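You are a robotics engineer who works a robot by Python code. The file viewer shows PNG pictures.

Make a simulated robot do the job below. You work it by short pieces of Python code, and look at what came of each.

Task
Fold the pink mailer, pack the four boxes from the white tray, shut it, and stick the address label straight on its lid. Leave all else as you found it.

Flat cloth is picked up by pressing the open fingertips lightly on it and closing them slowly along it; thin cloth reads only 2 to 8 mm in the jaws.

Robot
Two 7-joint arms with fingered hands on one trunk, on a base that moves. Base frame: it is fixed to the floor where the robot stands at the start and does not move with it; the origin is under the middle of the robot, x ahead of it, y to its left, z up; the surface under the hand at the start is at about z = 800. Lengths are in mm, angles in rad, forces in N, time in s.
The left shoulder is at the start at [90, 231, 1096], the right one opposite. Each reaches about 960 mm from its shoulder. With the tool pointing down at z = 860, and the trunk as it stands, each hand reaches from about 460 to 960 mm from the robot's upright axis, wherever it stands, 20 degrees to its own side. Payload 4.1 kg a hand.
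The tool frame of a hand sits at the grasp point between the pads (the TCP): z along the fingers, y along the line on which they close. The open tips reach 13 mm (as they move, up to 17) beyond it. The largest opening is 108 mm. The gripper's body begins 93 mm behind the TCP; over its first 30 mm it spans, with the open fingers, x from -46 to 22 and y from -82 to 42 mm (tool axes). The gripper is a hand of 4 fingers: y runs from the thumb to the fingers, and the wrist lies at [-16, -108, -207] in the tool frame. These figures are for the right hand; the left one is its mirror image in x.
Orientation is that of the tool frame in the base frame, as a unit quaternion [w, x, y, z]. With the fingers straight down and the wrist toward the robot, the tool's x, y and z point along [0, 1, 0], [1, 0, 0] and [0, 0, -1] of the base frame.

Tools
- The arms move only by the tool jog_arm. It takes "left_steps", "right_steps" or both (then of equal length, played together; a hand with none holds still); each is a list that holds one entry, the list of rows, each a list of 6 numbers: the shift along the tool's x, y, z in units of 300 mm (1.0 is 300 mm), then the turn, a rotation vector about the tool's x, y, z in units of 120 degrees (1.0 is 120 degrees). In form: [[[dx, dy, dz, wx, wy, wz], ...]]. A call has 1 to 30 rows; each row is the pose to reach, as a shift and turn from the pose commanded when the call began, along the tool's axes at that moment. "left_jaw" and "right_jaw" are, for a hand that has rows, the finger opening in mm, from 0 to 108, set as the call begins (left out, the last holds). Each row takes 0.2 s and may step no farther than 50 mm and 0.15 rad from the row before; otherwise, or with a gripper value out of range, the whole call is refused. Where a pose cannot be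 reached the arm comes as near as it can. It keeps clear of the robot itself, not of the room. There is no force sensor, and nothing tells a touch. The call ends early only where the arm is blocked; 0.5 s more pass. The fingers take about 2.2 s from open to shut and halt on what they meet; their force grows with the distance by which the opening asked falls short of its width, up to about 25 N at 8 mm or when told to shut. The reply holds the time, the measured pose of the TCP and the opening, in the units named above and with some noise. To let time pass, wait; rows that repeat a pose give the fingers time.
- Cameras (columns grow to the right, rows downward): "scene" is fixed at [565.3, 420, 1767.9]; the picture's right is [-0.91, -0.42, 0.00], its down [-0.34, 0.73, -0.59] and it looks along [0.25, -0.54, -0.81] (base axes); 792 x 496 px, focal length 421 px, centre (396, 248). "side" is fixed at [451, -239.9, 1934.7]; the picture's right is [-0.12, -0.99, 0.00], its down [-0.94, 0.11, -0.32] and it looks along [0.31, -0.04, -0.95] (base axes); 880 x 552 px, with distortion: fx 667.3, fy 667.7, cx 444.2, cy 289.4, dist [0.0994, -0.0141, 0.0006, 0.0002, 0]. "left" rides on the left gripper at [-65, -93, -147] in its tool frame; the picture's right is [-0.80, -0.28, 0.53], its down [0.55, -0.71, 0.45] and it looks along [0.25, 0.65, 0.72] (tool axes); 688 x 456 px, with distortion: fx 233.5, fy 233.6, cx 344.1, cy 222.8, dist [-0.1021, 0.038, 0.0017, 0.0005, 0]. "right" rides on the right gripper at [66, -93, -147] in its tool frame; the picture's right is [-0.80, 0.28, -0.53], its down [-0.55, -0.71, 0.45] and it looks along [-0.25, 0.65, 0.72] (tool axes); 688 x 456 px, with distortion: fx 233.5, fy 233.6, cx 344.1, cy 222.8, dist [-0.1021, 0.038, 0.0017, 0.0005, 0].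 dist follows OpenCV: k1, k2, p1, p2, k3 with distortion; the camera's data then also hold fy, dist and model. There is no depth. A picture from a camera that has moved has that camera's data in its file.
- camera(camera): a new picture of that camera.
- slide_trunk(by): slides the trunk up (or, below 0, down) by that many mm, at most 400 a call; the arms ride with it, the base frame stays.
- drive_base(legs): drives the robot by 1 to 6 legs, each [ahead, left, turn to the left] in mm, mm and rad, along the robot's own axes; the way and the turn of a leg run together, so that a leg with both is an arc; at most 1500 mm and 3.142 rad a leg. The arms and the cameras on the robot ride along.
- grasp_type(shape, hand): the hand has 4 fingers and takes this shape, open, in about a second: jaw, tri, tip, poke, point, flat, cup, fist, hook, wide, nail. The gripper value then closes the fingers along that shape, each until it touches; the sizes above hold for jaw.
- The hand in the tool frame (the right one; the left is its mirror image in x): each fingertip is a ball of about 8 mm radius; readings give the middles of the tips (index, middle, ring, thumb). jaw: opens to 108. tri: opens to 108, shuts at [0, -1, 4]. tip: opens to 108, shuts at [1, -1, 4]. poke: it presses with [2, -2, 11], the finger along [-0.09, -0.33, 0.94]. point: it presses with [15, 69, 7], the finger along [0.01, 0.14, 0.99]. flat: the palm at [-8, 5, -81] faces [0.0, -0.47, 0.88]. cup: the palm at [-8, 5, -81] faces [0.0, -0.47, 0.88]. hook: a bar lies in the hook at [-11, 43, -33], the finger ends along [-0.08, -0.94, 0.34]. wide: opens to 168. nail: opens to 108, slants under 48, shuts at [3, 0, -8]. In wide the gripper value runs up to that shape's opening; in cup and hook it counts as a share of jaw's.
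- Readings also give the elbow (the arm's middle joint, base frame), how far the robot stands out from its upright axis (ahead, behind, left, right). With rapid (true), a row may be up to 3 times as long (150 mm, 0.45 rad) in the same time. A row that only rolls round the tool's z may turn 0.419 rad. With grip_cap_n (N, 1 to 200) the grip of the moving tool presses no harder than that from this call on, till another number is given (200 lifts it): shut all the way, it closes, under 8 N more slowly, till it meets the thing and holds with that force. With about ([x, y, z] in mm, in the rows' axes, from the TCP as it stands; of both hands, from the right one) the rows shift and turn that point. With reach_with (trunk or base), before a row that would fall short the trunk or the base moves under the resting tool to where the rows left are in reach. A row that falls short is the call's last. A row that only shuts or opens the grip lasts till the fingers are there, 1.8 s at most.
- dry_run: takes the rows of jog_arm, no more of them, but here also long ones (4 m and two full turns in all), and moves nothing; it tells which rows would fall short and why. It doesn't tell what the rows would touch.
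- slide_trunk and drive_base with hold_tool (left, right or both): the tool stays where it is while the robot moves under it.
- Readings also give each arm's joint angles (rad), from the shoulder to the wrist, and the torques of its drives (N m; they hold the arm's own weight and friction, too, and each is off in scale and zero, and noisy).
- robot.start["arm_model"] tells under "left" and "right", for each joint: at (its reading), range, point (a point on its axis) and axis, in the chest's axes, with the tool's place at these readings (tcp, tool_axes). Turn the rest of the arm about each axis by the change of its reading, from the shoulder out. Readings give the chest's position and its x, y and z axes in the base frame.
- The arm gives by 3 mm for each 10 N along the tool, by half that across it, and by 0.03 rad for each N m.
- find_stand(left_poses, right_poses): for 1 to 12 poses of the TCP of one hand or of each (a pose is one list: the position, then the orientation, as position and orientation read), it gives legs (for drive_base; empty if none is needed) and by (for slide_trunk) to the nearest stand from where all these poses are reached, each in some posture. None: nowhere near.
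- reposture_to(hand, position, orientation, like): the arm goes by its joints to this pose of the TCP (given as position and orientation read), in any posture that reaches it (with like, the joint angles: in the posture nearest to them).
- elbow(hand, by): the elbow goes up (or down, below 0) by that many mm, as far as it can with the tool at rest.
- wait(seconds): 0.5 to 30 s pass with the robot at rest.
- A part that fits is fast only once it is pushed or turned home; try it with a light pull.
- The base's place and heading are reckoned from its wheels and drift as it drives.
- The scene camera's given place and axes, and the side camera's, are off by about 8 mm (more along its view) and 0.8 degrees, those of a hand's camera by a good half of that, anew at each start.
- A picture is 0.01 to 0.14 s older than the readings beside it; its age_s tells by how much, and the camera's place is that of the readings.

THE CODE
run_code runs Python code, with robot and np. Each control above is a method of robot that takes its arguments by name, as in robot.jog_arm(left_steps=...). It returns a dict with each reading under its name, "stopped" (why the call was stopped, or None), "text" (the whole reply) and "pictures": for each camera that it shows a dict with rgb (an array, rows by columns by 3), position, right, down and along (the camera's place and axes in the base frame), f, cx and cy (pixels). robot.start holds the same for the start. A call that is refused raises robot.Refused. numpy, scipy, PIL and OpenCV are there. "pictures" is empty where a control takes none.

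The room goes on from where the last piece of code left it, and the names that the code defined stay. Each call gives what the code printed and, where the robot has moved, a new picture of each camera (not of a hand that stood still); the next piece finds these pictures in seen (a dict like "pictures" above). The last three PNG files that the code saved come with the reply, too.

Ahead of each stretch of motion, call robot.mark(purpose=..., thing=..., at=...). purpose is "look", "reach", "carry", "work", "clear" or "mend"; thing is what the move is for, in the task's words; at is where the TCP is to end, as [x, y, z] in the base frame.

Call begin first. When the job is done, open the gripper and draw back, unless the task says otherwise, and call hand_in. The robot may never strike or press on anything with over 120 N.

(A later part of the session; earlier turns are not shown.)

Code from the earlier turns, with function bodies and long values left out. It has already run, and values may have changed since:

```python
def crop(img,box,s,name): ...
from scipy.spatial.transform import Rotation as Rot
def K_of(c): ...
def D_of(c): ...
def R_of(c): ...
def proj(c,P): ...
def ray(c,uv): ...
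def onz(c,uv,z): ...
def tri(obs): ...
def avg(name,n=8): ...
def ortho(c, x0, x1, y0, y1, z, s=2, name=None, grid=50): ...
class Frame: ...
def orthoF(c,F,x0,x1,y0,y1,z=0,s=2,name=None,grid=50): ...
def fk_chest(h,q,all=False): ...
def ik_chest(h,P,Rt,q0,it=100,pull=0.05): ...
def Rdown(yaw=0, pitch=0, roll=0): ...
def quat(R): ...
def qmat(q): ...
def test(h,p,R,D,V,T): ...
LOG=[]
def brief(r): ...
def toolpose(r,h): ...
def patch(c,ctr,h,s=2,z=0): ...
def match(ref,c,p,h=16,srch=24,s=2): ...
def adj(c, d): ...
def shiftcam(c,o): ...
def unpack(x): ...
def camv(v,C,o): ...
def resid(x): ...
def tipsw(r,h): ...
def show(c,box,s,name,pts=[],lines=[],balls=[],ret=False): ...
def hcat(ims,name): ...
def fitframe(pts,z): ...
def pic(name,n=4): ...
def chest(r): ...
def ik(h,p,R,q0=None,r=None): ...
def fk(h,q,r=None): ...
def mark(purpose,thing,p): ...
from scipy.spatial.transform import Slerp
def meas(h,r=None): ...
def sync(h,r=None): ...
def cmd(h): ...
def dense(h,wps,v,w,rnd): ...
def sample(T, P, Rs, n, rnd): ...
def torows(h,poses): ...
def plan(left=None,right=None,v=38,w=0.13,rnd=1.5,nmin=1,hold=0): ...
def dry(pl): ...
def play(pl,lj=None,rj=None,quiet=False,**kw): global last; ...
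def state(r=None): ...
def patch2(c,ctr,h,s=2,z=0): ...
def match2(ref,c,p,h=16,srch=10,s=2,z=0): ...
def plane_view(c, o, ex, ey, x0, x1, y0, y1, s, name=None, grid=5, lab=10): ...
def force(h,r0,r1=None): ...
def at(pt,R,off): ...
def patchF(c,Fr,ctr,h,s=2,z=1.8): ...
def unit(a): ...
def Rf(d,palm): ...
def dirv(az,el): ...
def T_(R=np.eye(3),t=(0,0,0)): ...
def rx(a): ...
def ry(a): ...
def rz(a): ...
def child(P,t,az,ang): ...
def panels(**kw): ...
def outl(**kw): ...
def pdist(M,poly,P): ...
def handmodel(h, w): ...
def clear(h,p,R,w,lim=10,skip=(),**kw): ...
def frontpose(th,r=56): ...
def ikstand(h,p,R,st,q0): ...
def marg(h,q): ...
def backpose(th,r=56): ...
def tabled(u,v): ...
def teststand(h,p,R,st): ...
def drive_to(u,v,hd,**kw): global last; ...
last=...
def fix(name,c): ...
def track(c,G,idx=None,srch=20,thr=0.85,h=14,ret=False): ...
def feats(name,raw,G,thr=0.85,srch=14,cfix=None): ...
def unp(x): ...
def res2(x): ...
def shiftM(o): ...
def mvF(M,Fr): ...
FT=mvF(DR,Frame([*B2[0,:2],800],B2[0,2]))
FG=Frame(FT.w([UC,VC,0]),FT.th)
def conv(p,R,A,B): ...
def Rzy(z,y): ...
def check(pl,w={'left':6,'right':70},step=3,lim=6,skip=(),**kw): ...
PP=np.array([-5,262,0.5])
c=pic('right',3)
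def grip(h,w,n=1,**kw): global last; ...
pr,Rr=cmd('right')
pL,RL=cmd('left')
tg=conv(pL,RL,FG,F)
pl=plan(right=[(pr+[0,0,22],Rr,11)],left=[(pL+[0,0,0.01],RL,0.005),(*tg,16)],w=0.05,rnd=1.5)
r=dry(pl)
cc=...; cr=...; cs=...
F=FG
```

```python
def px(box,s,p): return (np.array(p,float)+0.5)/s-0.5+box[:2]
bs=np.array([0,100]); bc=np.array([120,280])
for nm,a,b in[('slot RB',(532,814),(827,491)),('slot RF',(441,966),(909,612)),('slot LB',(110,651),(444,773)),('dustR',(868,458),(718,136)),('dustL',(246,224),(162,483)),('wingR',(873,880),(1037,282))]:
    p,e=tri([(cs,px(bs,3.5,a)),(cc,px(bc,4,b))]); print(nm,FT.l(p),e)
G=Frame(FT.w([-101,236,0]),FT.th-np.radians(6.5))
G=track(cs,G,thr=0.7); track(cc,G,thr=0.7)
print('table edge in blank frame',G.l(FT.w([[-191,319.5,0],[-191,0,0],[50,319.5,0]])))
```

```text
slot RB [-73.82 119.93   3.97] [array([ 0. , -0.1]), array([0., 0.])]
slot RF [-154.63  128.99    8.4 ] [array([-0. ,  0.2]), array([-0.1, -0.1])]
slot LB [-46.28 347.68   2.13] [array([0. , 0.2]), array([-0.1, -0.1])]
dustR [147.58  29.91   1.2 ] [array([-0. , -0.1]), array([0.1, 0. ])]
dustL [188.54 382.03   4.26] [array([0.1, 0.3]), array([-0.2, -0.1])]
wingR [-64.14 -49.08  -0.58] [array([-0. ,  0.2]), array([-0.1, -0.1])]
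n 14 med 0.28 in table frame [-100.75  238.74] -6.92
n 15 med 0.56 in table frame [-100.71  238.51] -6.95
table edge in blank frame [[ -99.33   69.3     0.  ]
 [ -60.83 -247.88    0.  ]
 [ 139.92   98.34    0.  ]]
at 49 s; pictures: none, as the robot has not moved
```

```python
F=G
pL,RL=cmd('left'); tgp=pL+F.R.T@FT.R@[0,11,-1]; tgR=rz(5)@ry(-1.5)@RL
mark('carry','pink mailer',tgp)
pl=plan(left=[(tgp,tgR,5)],w=0.03,rnd=1)
play(pl,quiet=True)
cc=pic('scene',4); cs=pic('side',4)
G=Frame(FT.w([-82,248,0]),FT.th-np.radians(3))
G=track(cs,G,thr=0.7); track(cc,G,thr=0.7); F=G
print('table edge in blank frame',G.l(FT.w([[-191,319.5,0],[-191,0,0],[50,319.5,0]]))); state()
```

```text
n 13 med 0.34 in table frame [-91.65 249.44] -4.73
n 12 med 0.37 in table frame [-91.64 248.72] -4.74
table edge in blank frame [[-104.79   61.62    0.  ]
 [ -78.44 -256.79    0.  ]
 [ 135.39   81.5     0.  ]]
left at [ -7.17 260.24  -0.9 ] off [-0.37  0.36 -0.4 ] rot [-0.01  0.16 -0.13] w 0.0 
   q [-0.45  1.6  -0.25  2.15  2.47 -0.21  1.71] tq [ 4.86 17.13  7.1   3.33 -0.02  0.14  0.31] 
   tips [[-8.9, 6.3, 4.0], [9.4, 4.6, 3.3], [28.1, 2.5, 0.0], [-0.7, -8.0, 2.6]]
right at [-36.33  25.45  30.4 ] off [-1.5  -0.32 -1.19] rot [ 0.15  0.02 -0.04] w 70.3 
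   q [ 1.33  0.23 -1.61  2.09  0.53 -1.63  1.89] tq [18.45  2.07  9.56  4.33 -1.56 -0.16 -0.01] 
   tips [[6.8, 41.8, 4.0], [-9.7, 43.9, 4.3], [-27.3, 44.5, -0.5], [-5.2, -43.7, 3.2]]
at 50 s; pictures: scene, left, side
```

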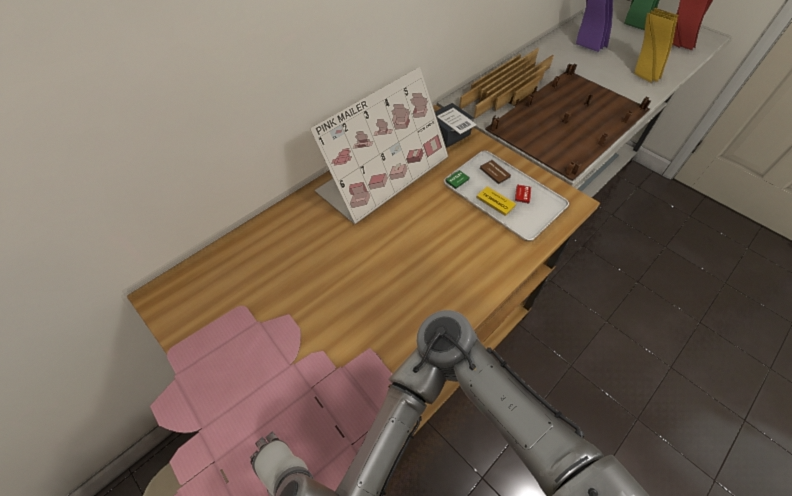

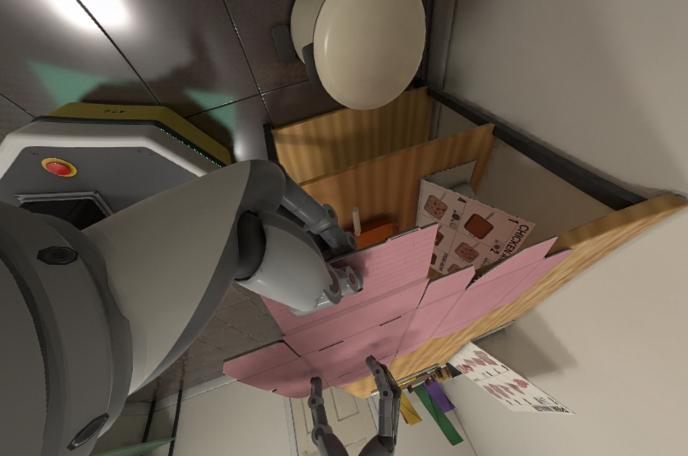

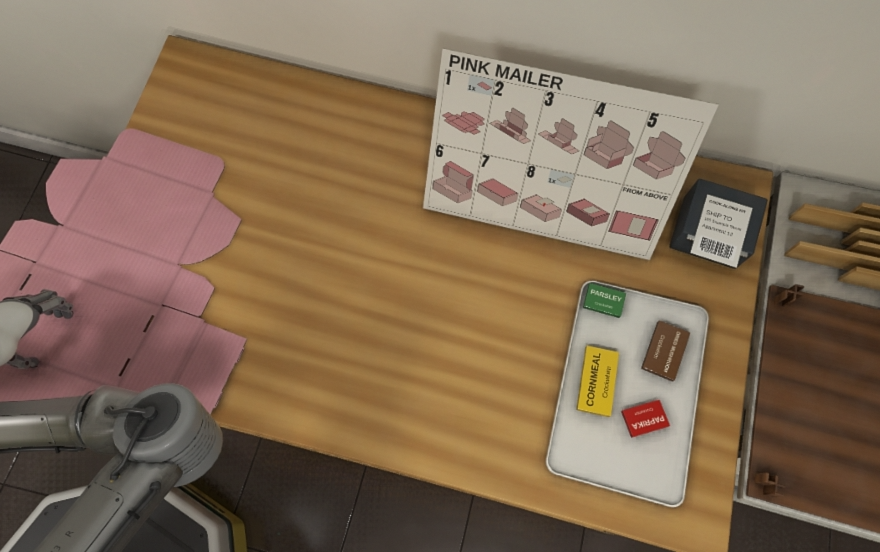

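```python
HOLD=np.array([-46,30,0.]); pL,RL=cmd('left'); pr,Rr=cmd('right'); r0=last
pb,Rb=backpose(-10)
Rm=lambda t:Slerp([0,1],Rot.from_matrix([RL,Rb]))(t).as_matrix()
pl1=plan(right=[(HOLD+[0,0,24],Rdown(0,1.5),8),(HOLD+[0,0,9],None,5)],left=[(pL+[0,0.01,0],RL,0.004),(pL+[0,48,-3],Rm(0.1),20)],rnd=1)
mark('reach','pink mailer, back wall',pb)
r=dry(pl1)
if 'short' not in r['text']:
    play(pl1,lj=30); print(force('right',r0))
    pl=plan(left=[([45,322,-35],Rm(0.55)),([105,260,-45],Rm(0.9)),(pb+[0,40,-10],Rb),(pb,Rb,14)],rnd=1.5)
    r=dry(pl); check(pl,{'left':10},2)
```

```text
rows 6 every row is in reach
left fingertips at the last pose, as now bent (base frame): [[975.0, 647.0, 793.0], [957.0, 648.0, 792.0], [938.0, 651.0, 790.0], [965.0, 649.0, 805.0]]
right fingertips at the last pose, as now bent (base frame): [[851.0, 406.0, 806.0], [845.0, 390.0, 806.0], [838.0, 374.0, 810.0], [769.0, 431.0, 805.0]]
left at [ -7.33 308.06  -2.2 ] off [-0.52  0.18  1.3 ] rot [ 0.24 -0.06 -0.02] w 30.7 
   q [-0.61  1.35  0.05  1.97  2.46 -0.5   1.44] tq [ 1.34 16.33  7.94  3.7   0.3  -0.03  0.19] 
   tips [[-7.6, 22.0, 4.9], [10.5, 22.9, 4.1], [27.8, 23.6, 0.3], [1.0, -22.8, 3.0]]
right at [-47.51  29.46  14.2 ] off [-1.51 -0.54  5.2 ] rot [0.08 0.77 0.14] w 70.4 
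   q [ 1.29  0.18 -1.61  2.07  0.54 -1.69  1.94] tq [11.75  1.29  3.44  3.02  0.62  0.32 -0.17] 
   tips [[6.8, 41.8, 4.0], [-9.8, 41.4, 3.6], [-27.3, 44.5, -0.5], [-4.5, -44.1, 2.6]]
[ -0.01   0.56 -14.99]
rows 19 left hand would fall short: row 13 (row 13: joint 6 at its end (1 is at the shoulder); short by 31.0 mm and 0.087 rad; another posture of the arm reaches the last pose; with reach_with the robot looks for a place from which the rows are in reach)
left fingertips at the last pose, as now bent (base frame): [[1006.0, 393.0, 784.0], [1006.0, 389.0, 767.0], [1007.0, 387.0, 748.0], [985.0, 431.0, 769.0]]
l 0 [ -4. 309.  -5.] [-0.47  0.7   0.43  2.02  1.73 -1.11  1.85] 0 []
l 2 [ 11. 313. -14.] [-0.34  0.58  0.5   1.84  1.81 -1.24  1.49] 0 []
l 4 [ 27. 317. -24.] [-0.22  0.55  0.53  1.61  1.92 -1.36  1.13] 0 []
l 6 [ 44. 320. -34.] [-0.07  0.57  0.54  1.34  2.02 -1.5   0.78] 0 []
l 8 [ 66. 300. -39.] [ 0.09  0.59  0.49  1.08  2.08 -1.64  0.46] 0 []
l 10 [ 90. 275. -43.] [ 0.33  0.62  0.43  0.7   2.08 -1.82  0.1 ] 0 []
l 12 [110. 232. -43.] [ 0.5   0.47  0.84  0.63  1.62 -1.99 -0.05] 4 []
l 14 [123. 159. -39.] [ 0.63  0.46  0.68  0.43  1.65 -1.97 -0.27] 1 []
l 16 [125. 123. -32.] [ 0.54  0.46  0.33  0.62  2.01 -1.81 -0.22] 0 []
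l 18 [125. 106. -28.] [ 0.51  0.44  0.3   0.72  2.03 -1.76 -0.18] 0 ['midT-table 4']
at 52 s; pictures: scene, right, left, side
```

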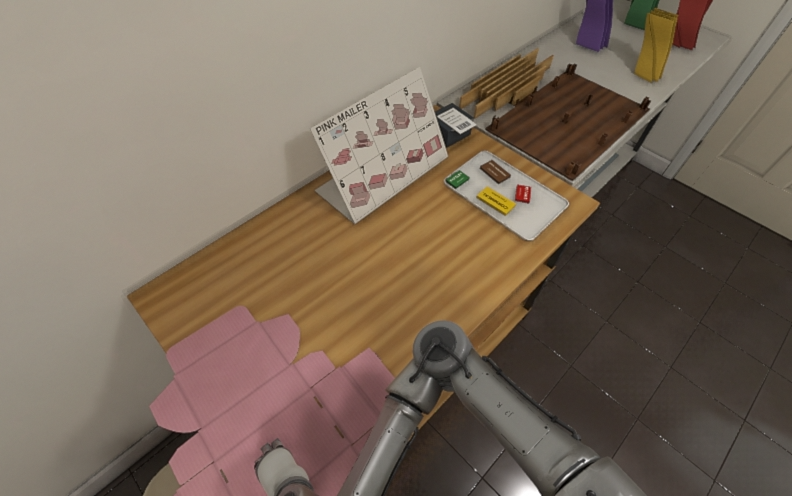

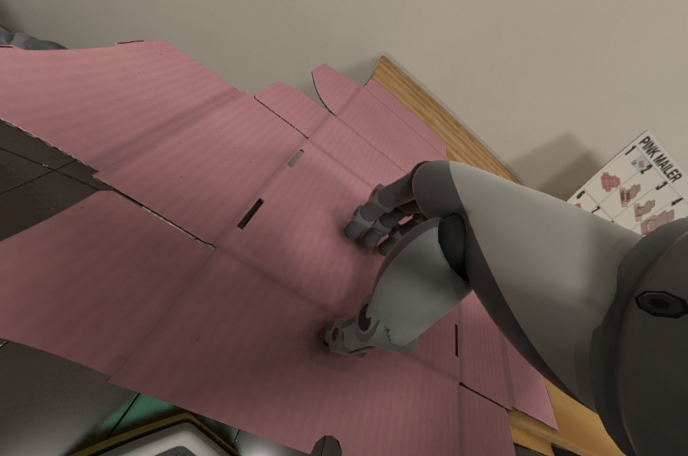

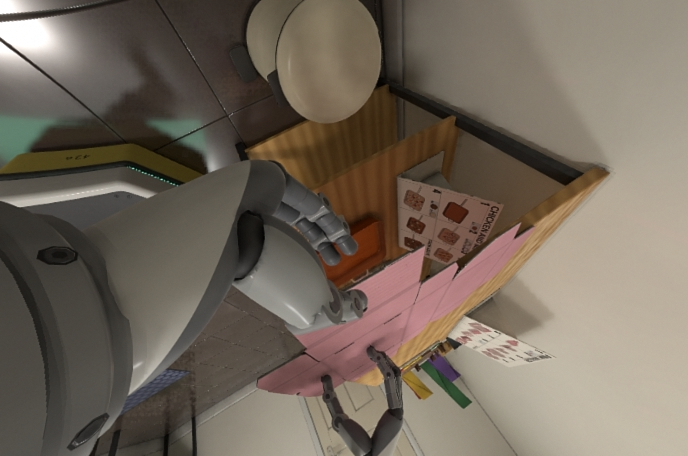

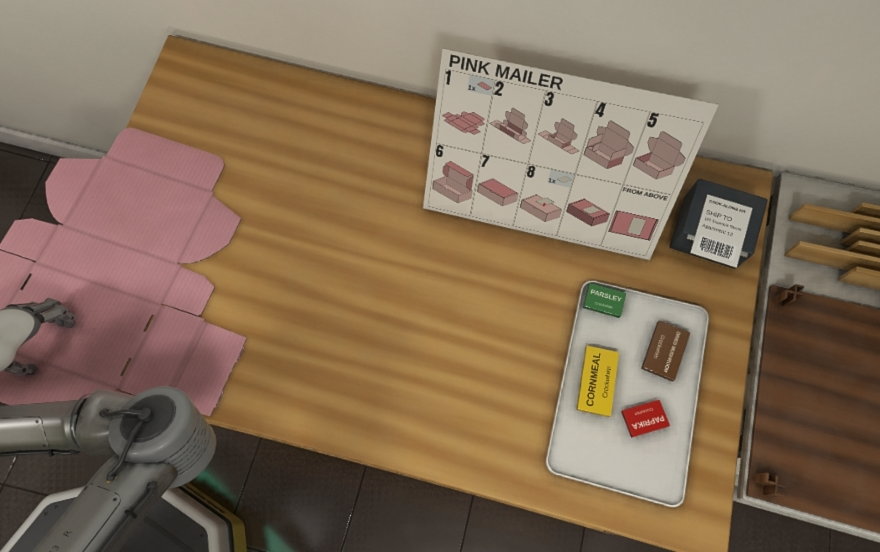

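```python
cc=pic('scene',4); cs=pic('side',4); cr=pic('right',4); cl=pic('left',4)
G=track(cs,G,thr=0.7); track(cc,G,thr=0.7); F=G
print(F.l(tri([(cr,[165,41]),(cl,[424,247])])[0]),tri([(cr,[165,41]),(cl,[424,247])])[1])
pb,Rb=backpose(-10); RL=cmd('left')[1]
pl=plan(left=[([15,312,-45],Rm(0.4)),([70,200,-50],Rm(0.8)),(pb+[-4,22,-10],Rb),(pb,Rb,12)],rnd=1.5)
r=dry(pl); check(pl,{'left':10},2)
show(cr,(0,0,688,456),2,'c3.png',lines=outl(l2=15),balls=tipsw(last,'left'))
```

```text
n 13 med 0.28 in table frame [-90.58 249.75] -4.57
n 11 med 0.24 in table frame [-90.49 249.67] -4.62
[ 72.17 278.71  -0.46] [array([ 0.2, -0.3]), array([-0.4, -0.1])]
rows 17 every row is in reach
left fingertips at the last pose, as now bent (base frame): [[1007.0, 394.0, 784.0], [1007.0, 390.0, 767.0], [1008.0, 387.0, 748.0], [985.0, 431.0, 769.0]]
l 0 [ -6. 308.  -6.] [-0.47  0.7   0.43  2.02  1.72 -1.1   1.85] 0 []
l 2 [  2. 309. -21.] [-0.36  0.57  0.5   1.85  1.8  -1.24  1.49] 0 []
l 4 [ 10. 311. -36.] [-0.26  0.53  0.53  1.64  1.91 -1.35  1.12] 0 []
l 6 [ 24. 293. -46.] [-0.14  0.51  0.52  1.45  1.99 -1.45  0.81] 0 []
l 8 [ 45. 251. -48.] [-0.01  0.48  0.47  1.31  2.04 -1.52  0.54] 0 []
l 10 [ 66. 209. -49.] [ 0.14  0.48  0.41  1.12  2.08 -1.62  0.26] 0 []
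l 12 [100. 159. -43.] [ 0.36  0.47  0.34  0.85  2.08 -1.72 -0.03] 0 []
l 14 [123. 119. -34.] [ 0.53  0.45  0.32  0.64  2.02 -1.8  -0.22] 0 []
l 16 [125. 106. -28.] [ 0.51  0.44  0.31  0.72  2.03 -1.76 -0.18] 0 ['midT-table 5']
at 52 s; pictures: scene, side, c3.png
```

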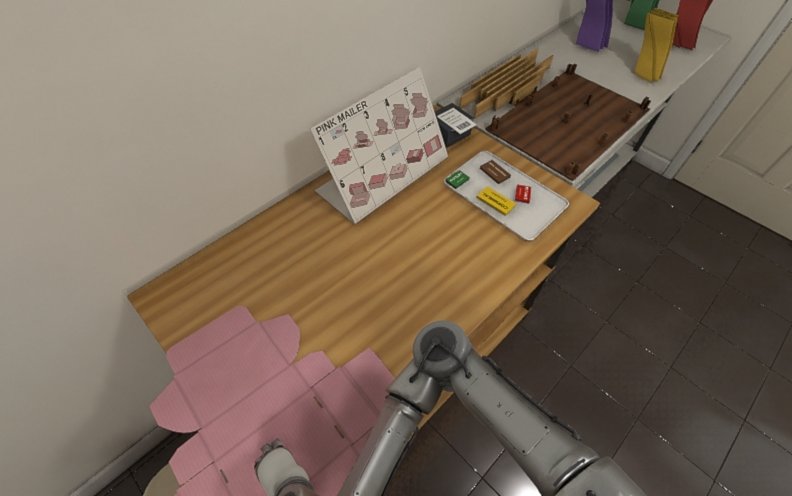

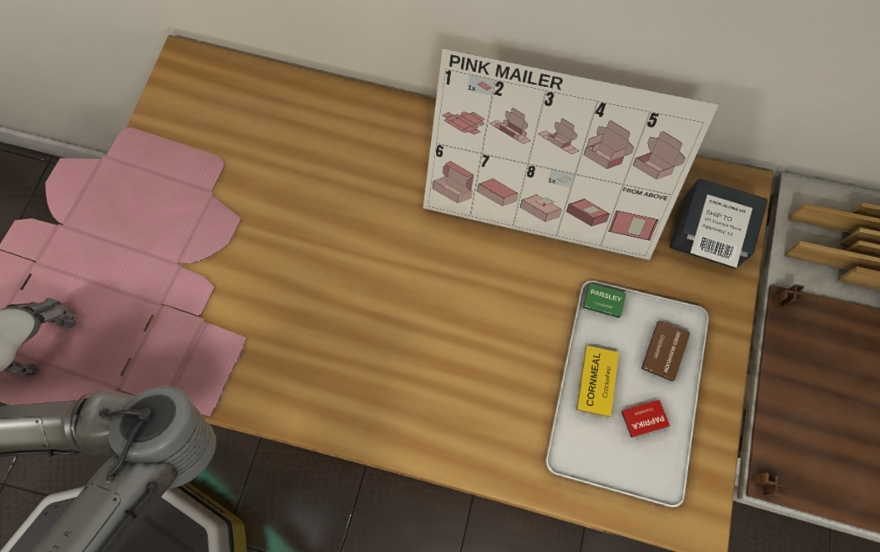

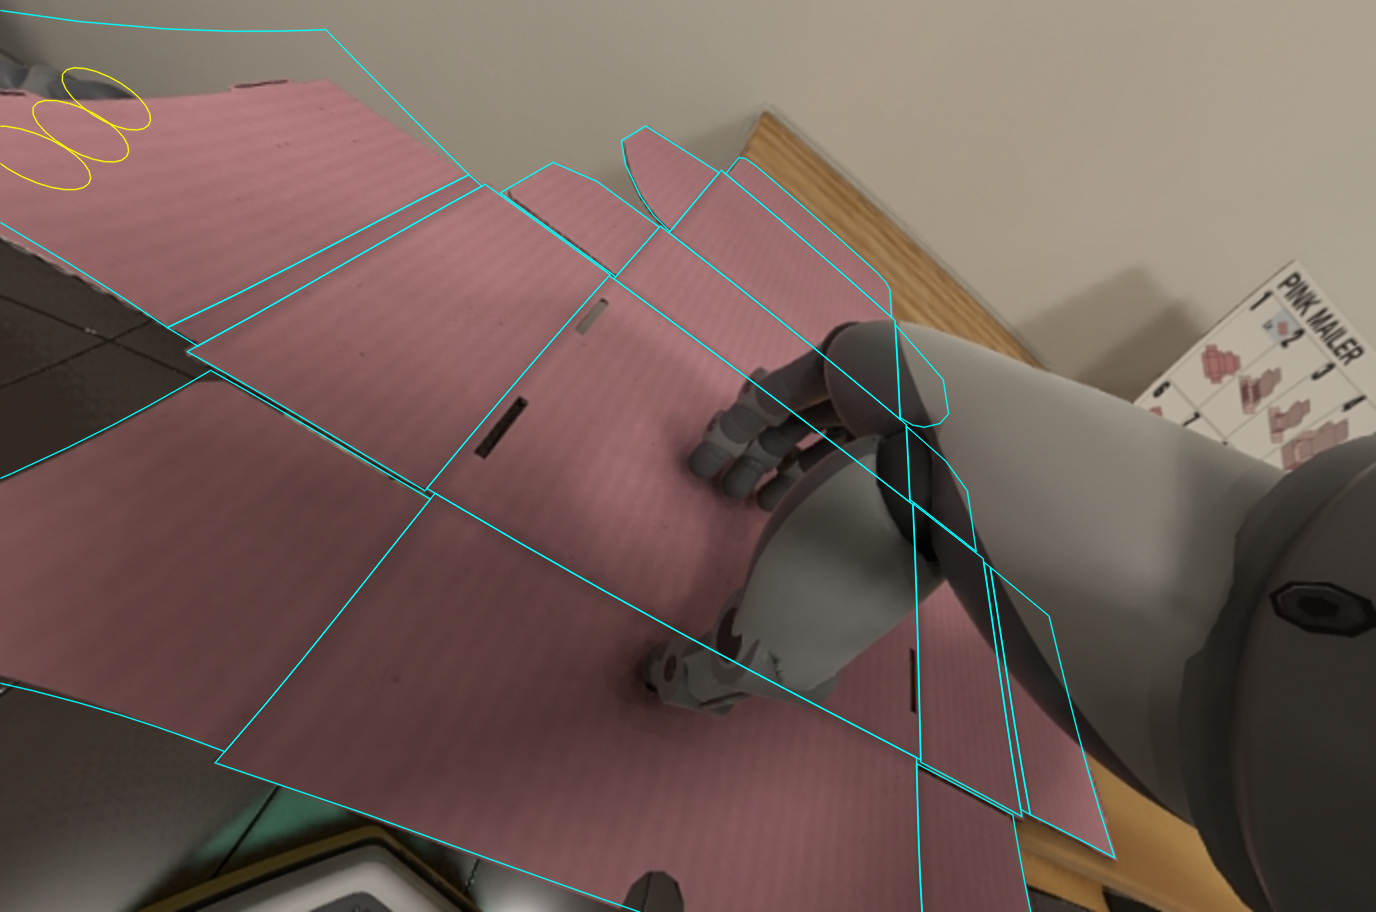

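```python
def bp(t):
    p,R=backpose(t); return p+[0,3-9*np.clip((t-60)/30,0,1),0],R
RL=cmd('left')[1]; pb,Rb=bp(-10)
pl=plan(left=[([15,312,-45],Rm(0.4)),([70,200,-50],Rm(0.8)),(pb+[-4,22,-10],Rb),(pb,Rb,12)],rnd=1.5)
r=dry(pl)
if 'short' not in r['text']:
    play(pl,lj=4,quiet=True); rl0=last
    mark('work','pink mailer, back wall',bp(50)[0])
    pl=plan(left=[(*bp(t),7) for t in range(-5,51,5)],rnd=1)
    r=dry(pl)
    if 'short' not in r['text']:
        play(pl); print(force('left',rl0))
def look(name='c1.png',**kw):
    global cc,cs,cr,cl
    cc=pic('scene',3); cs=pic('side',3); cr=pic('right',3); cl=pic('left',3)
    L=outl(**kw); B=np.r_[tipsw(last,'left'),tipsw(last,'right')]
    def win(c,h):
        u=proj(c,F.w([40,0,60])); H,W=c['rgb'].shape[:2]; x=int(np.clip(u[0]-h,0,W-2*h)); y=int(np.clip(u[1]-h,0,H-2*h)); return (x,y,x+2*h,y+2*h)
    hcat([show(cs,win(cs,170),2.2,None,lines=L,balls=B,ret=True),show(cc,win(cc,125),3,None,lines=L,balls=B,ret=True)],'c1.png')
    show(cl,(0,0,688,456),1.8,'c2.png',lines=L,balls=B); show(cr,(0,0,688,456),1.8,'c3.png',lines=L,balls=B)
look(b=50)
```

```text
rows 17 every row is in reach
left fingertips at the last pose, as now bent (base frame): [[1008.0, 397.0, 784.0], [1008.0, 392.0, 767.0], [1010.0, 390.0, 748.0], [987.0, 434.0, 769.0]]
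rows 10 every row is in reach
left fingertips at the last pose, as now bent (base frame): [[995.0, 411.0, 837.0], [997.0, 410.0, 818.0], [1002.0, 411.0, 800.0], [989.0, 430.0, 828.0]]
left at [120.1  114.17  26.4 ] off [ 1.34  1.83 -0.48] rot [ 0.17 -0.33  0.2 ] w 4.8 
   q [ 0.42  0.62  0.06  1.16  2.13 -1.58  0.  ] tq [20.04 13.64  6.25 12.06  4.01 -1.03  0.51] 
   tips [[-9.6, 10.5, 5.3], [10.0, 10.1, 3.7], [27.8, 9.7, 0.1], [-1.2, -9.3, 3.2]]
right at [-46.57  29.64  17.2 ] off [ 0.38 -0.09  8.2 ] rot [ 0.39 -1.73 -0.27] w 66.0 
   q [ 1.29  0.18 -1.63  2.08  0.49 -1.71  1.97] tq [11.09  1.35  1.58  0.76  2.    0.88 -0.13] 
   tips [[8.2, 39.8, 3.8], [-10.0, 39.8, 3.3], [-27.3, 44.5, -0.5], [-3.9, -43.3, 3.1]]
[-3.95  1.6  10.5 ]
at 58 s; pictures: scene, right, left, side, c1.png, c2.png, c3.png
```

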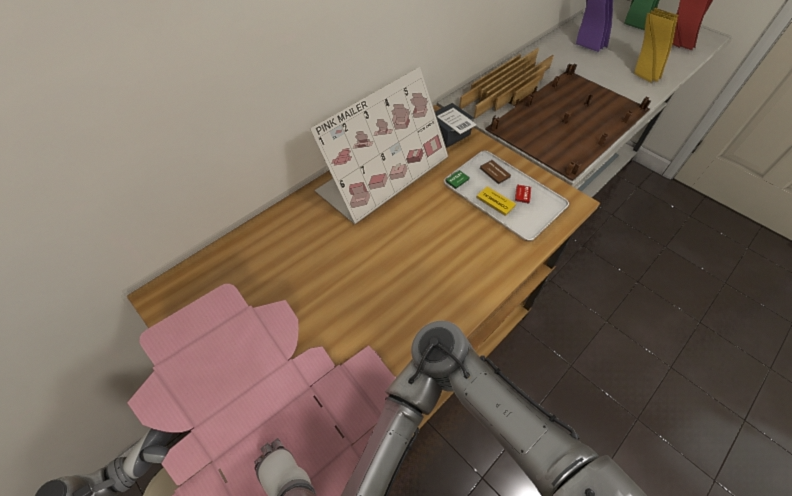

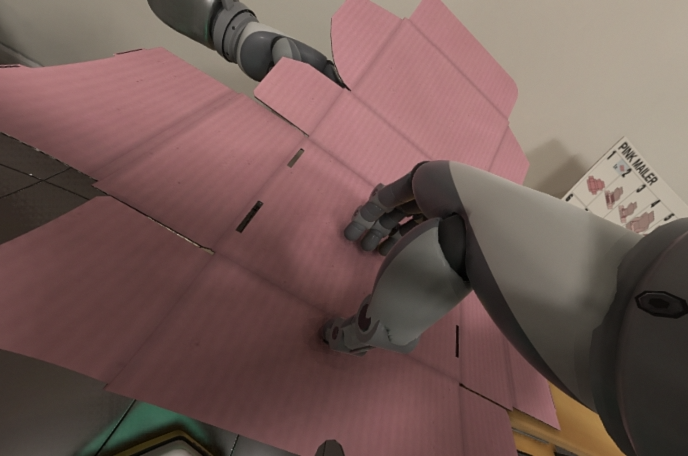

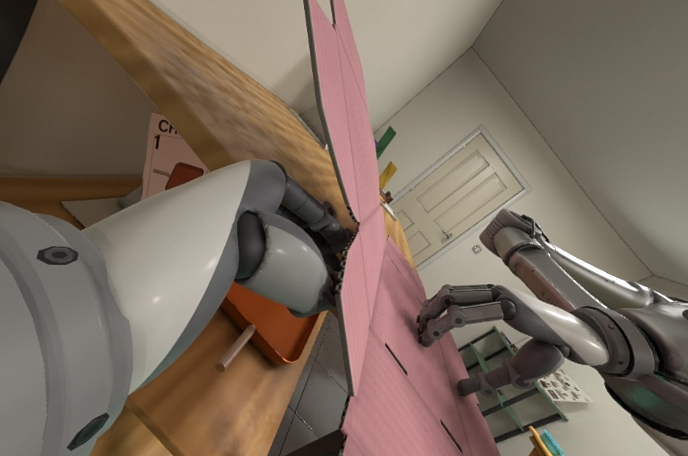

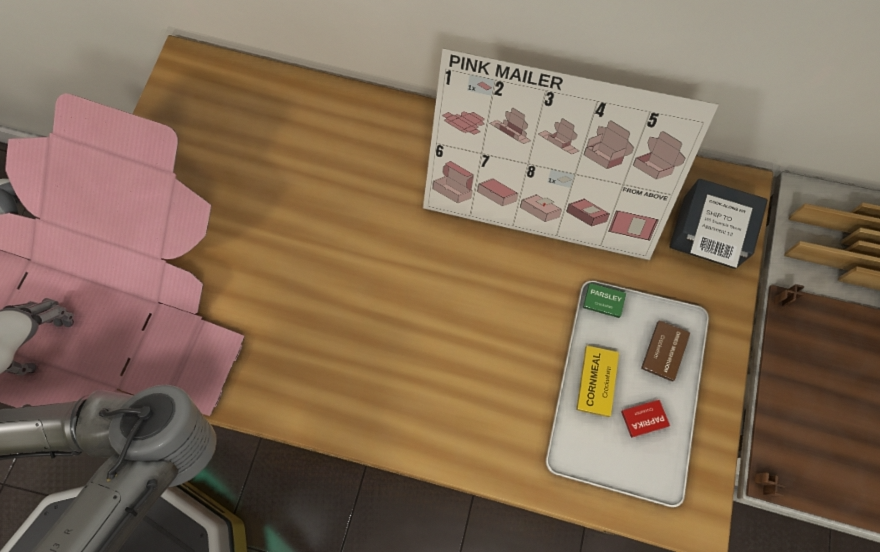

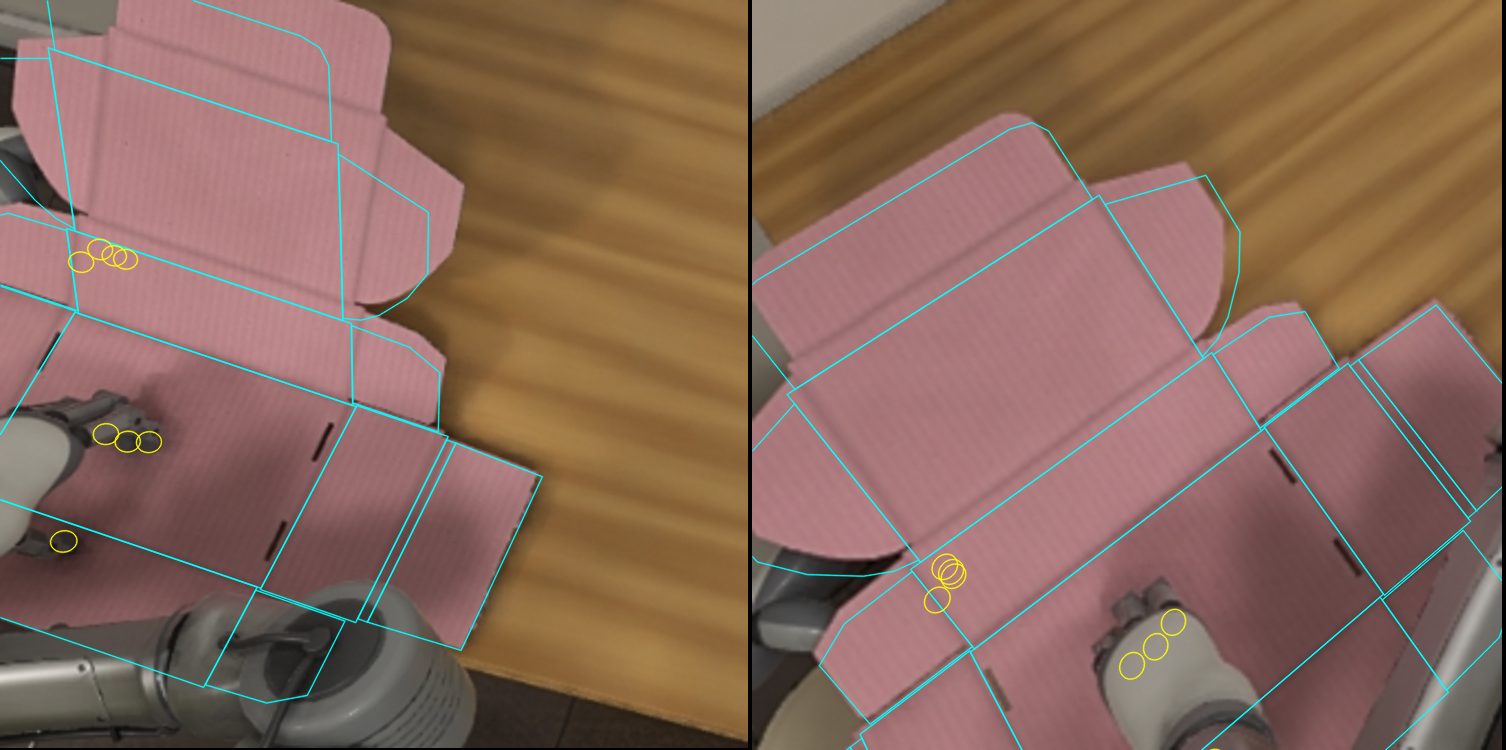

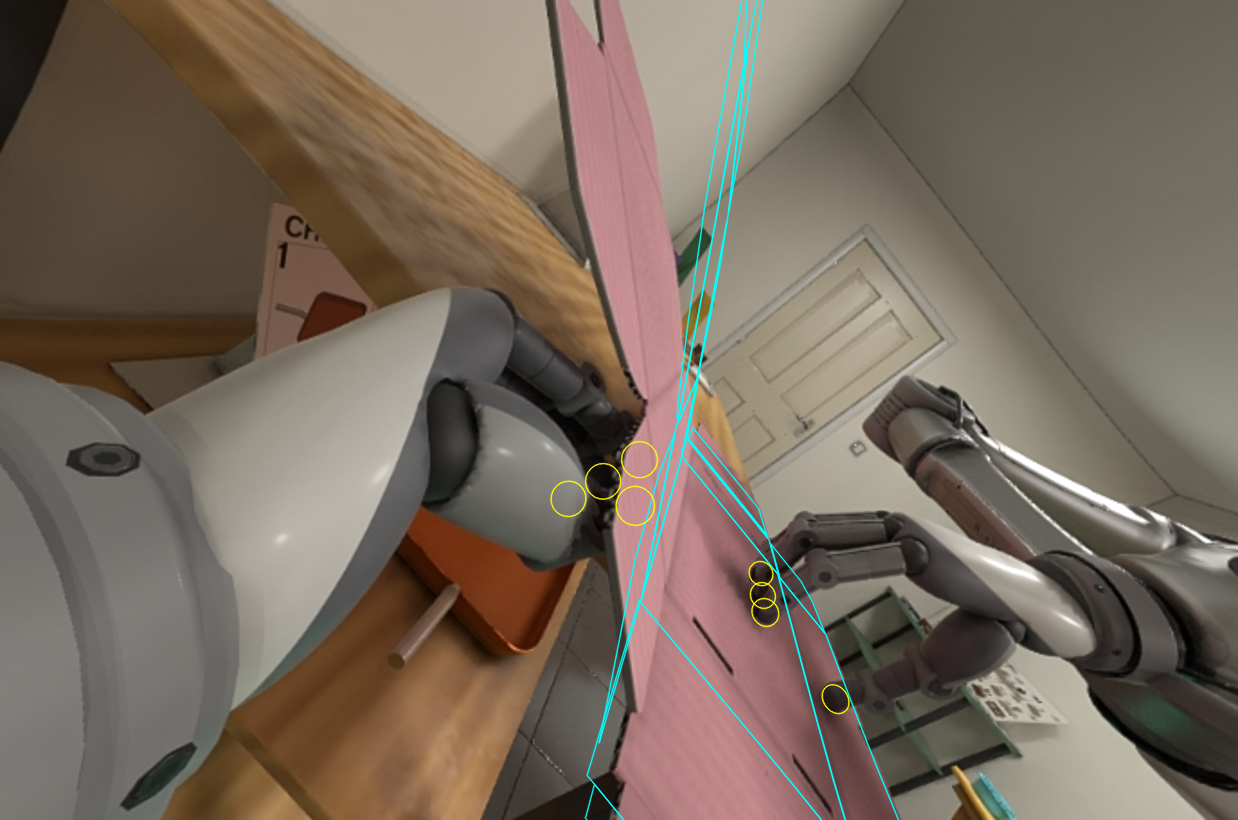

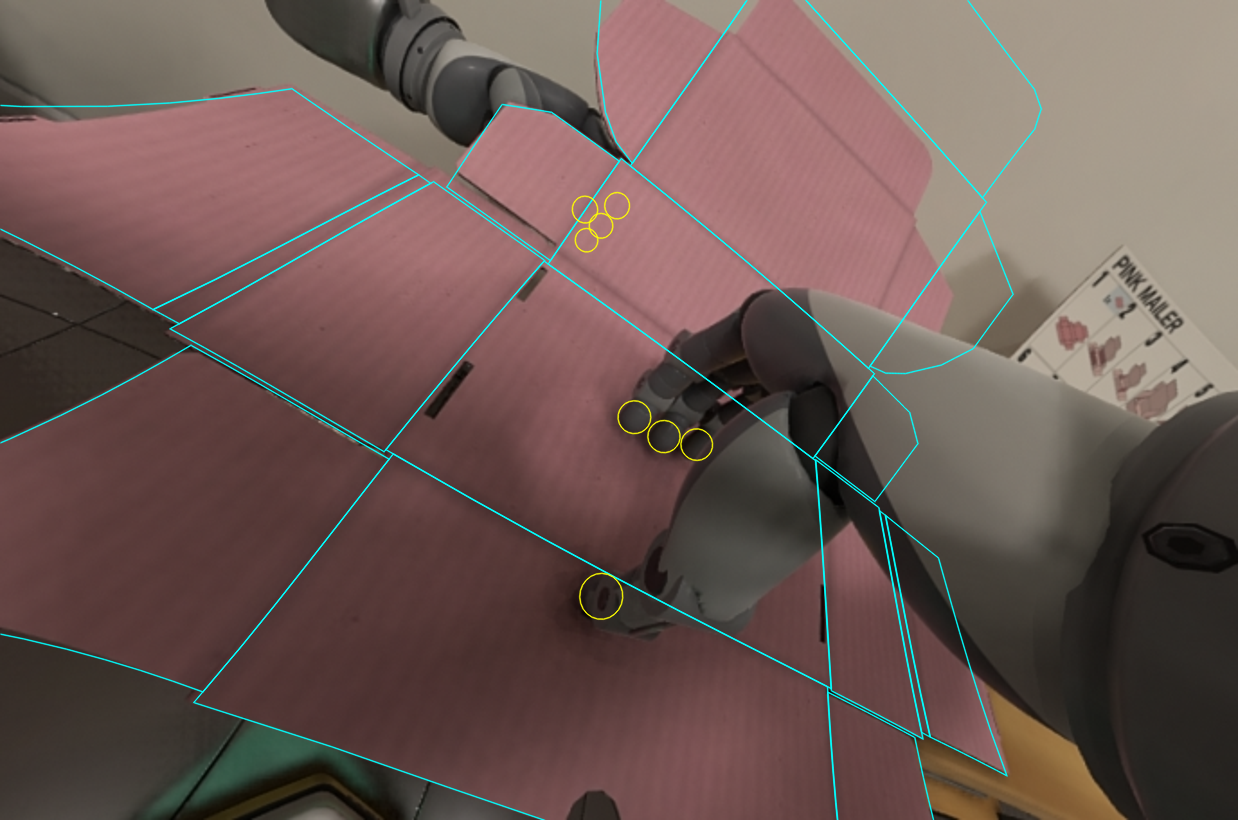

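```python
pr,Rr=cmd('right'); R1=Rdown(0,-1.5); p1=at(pr+Rr@[-5,-43,11]+[0,0,-2.5],R1,[-5,-43,11]); print(p1)
mark('work','pink mailer, back wall',bp(90)[0])
pl=plan(right=[(p1,R1,3),(p1+[0,0.01,0],R1,0.002)],left=[(cmd('left')[0]+[0,0.01,0],None,0.007)]+[(*bp(t),7) for t in range(55,91,5)],rnd=1)
r=dry(pl)
if 'short' not in r['text']:
    play(pl); print(force('left',rl0),force('right',r0))
    look(b=85)
```

```text
[-46.39  29.85   4.25]
rows 8 every row is in reach
left fingertips at the last pose, as now bent (base frame): [[966.0, 413.0, 857.0], [972.0, 415.0, 840.0], [981.0, 417.0, 824.0], [964.0, 433.0, 850.0]]
right fingertips at the last pose, as now bent (base frame): [[850.0, 407.0, 799.0], [842.0, 391.0, 800.0], [839.0, 374.0, 803.0], [770.0, 432.0, 802.0]]
left at [ 94.17 107.52  49.9 ] off [0.73 2.49 0.67] rot [-0.05 -0.23 -0.11] w 4.6 
   q [ 0.4   0.7   0.    1.41  2.04 -1.57  0.04] tq [16.97 13.78  5.81  9.63  1.98 -0.57  0.29] 
   tips [[-7.7, 9.7, 5.0], [10.0, 10.1, 3.7], [27.8, 9.7, 0.1], [-1.1, -11.1, 2.0]]
right at [-45.98  32.13  15.4 ] off [ 0.42  2.27 11.15] rot [ 0.   -1.5   0.14] w 72.1 
   q [ 1.29  0.18 -1.6   2.06  0.55 -1.68  1.93] tq [ 8.71  1.2   0.66  1.15  2.49  0.77 -0.1 ] 
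   tips [[9.0, 45.6, 3.8], [-9.6, 41.4, 4.5], [-27.3, 44.5, -0.5], [-4.6, -42.6, 3.2]]
[-0.55  3.84  3.39] [  1.42   2.   -27.22]
at 60 s; pictures: scene, right, left, side, c1.png, c2.png, c3.png
```

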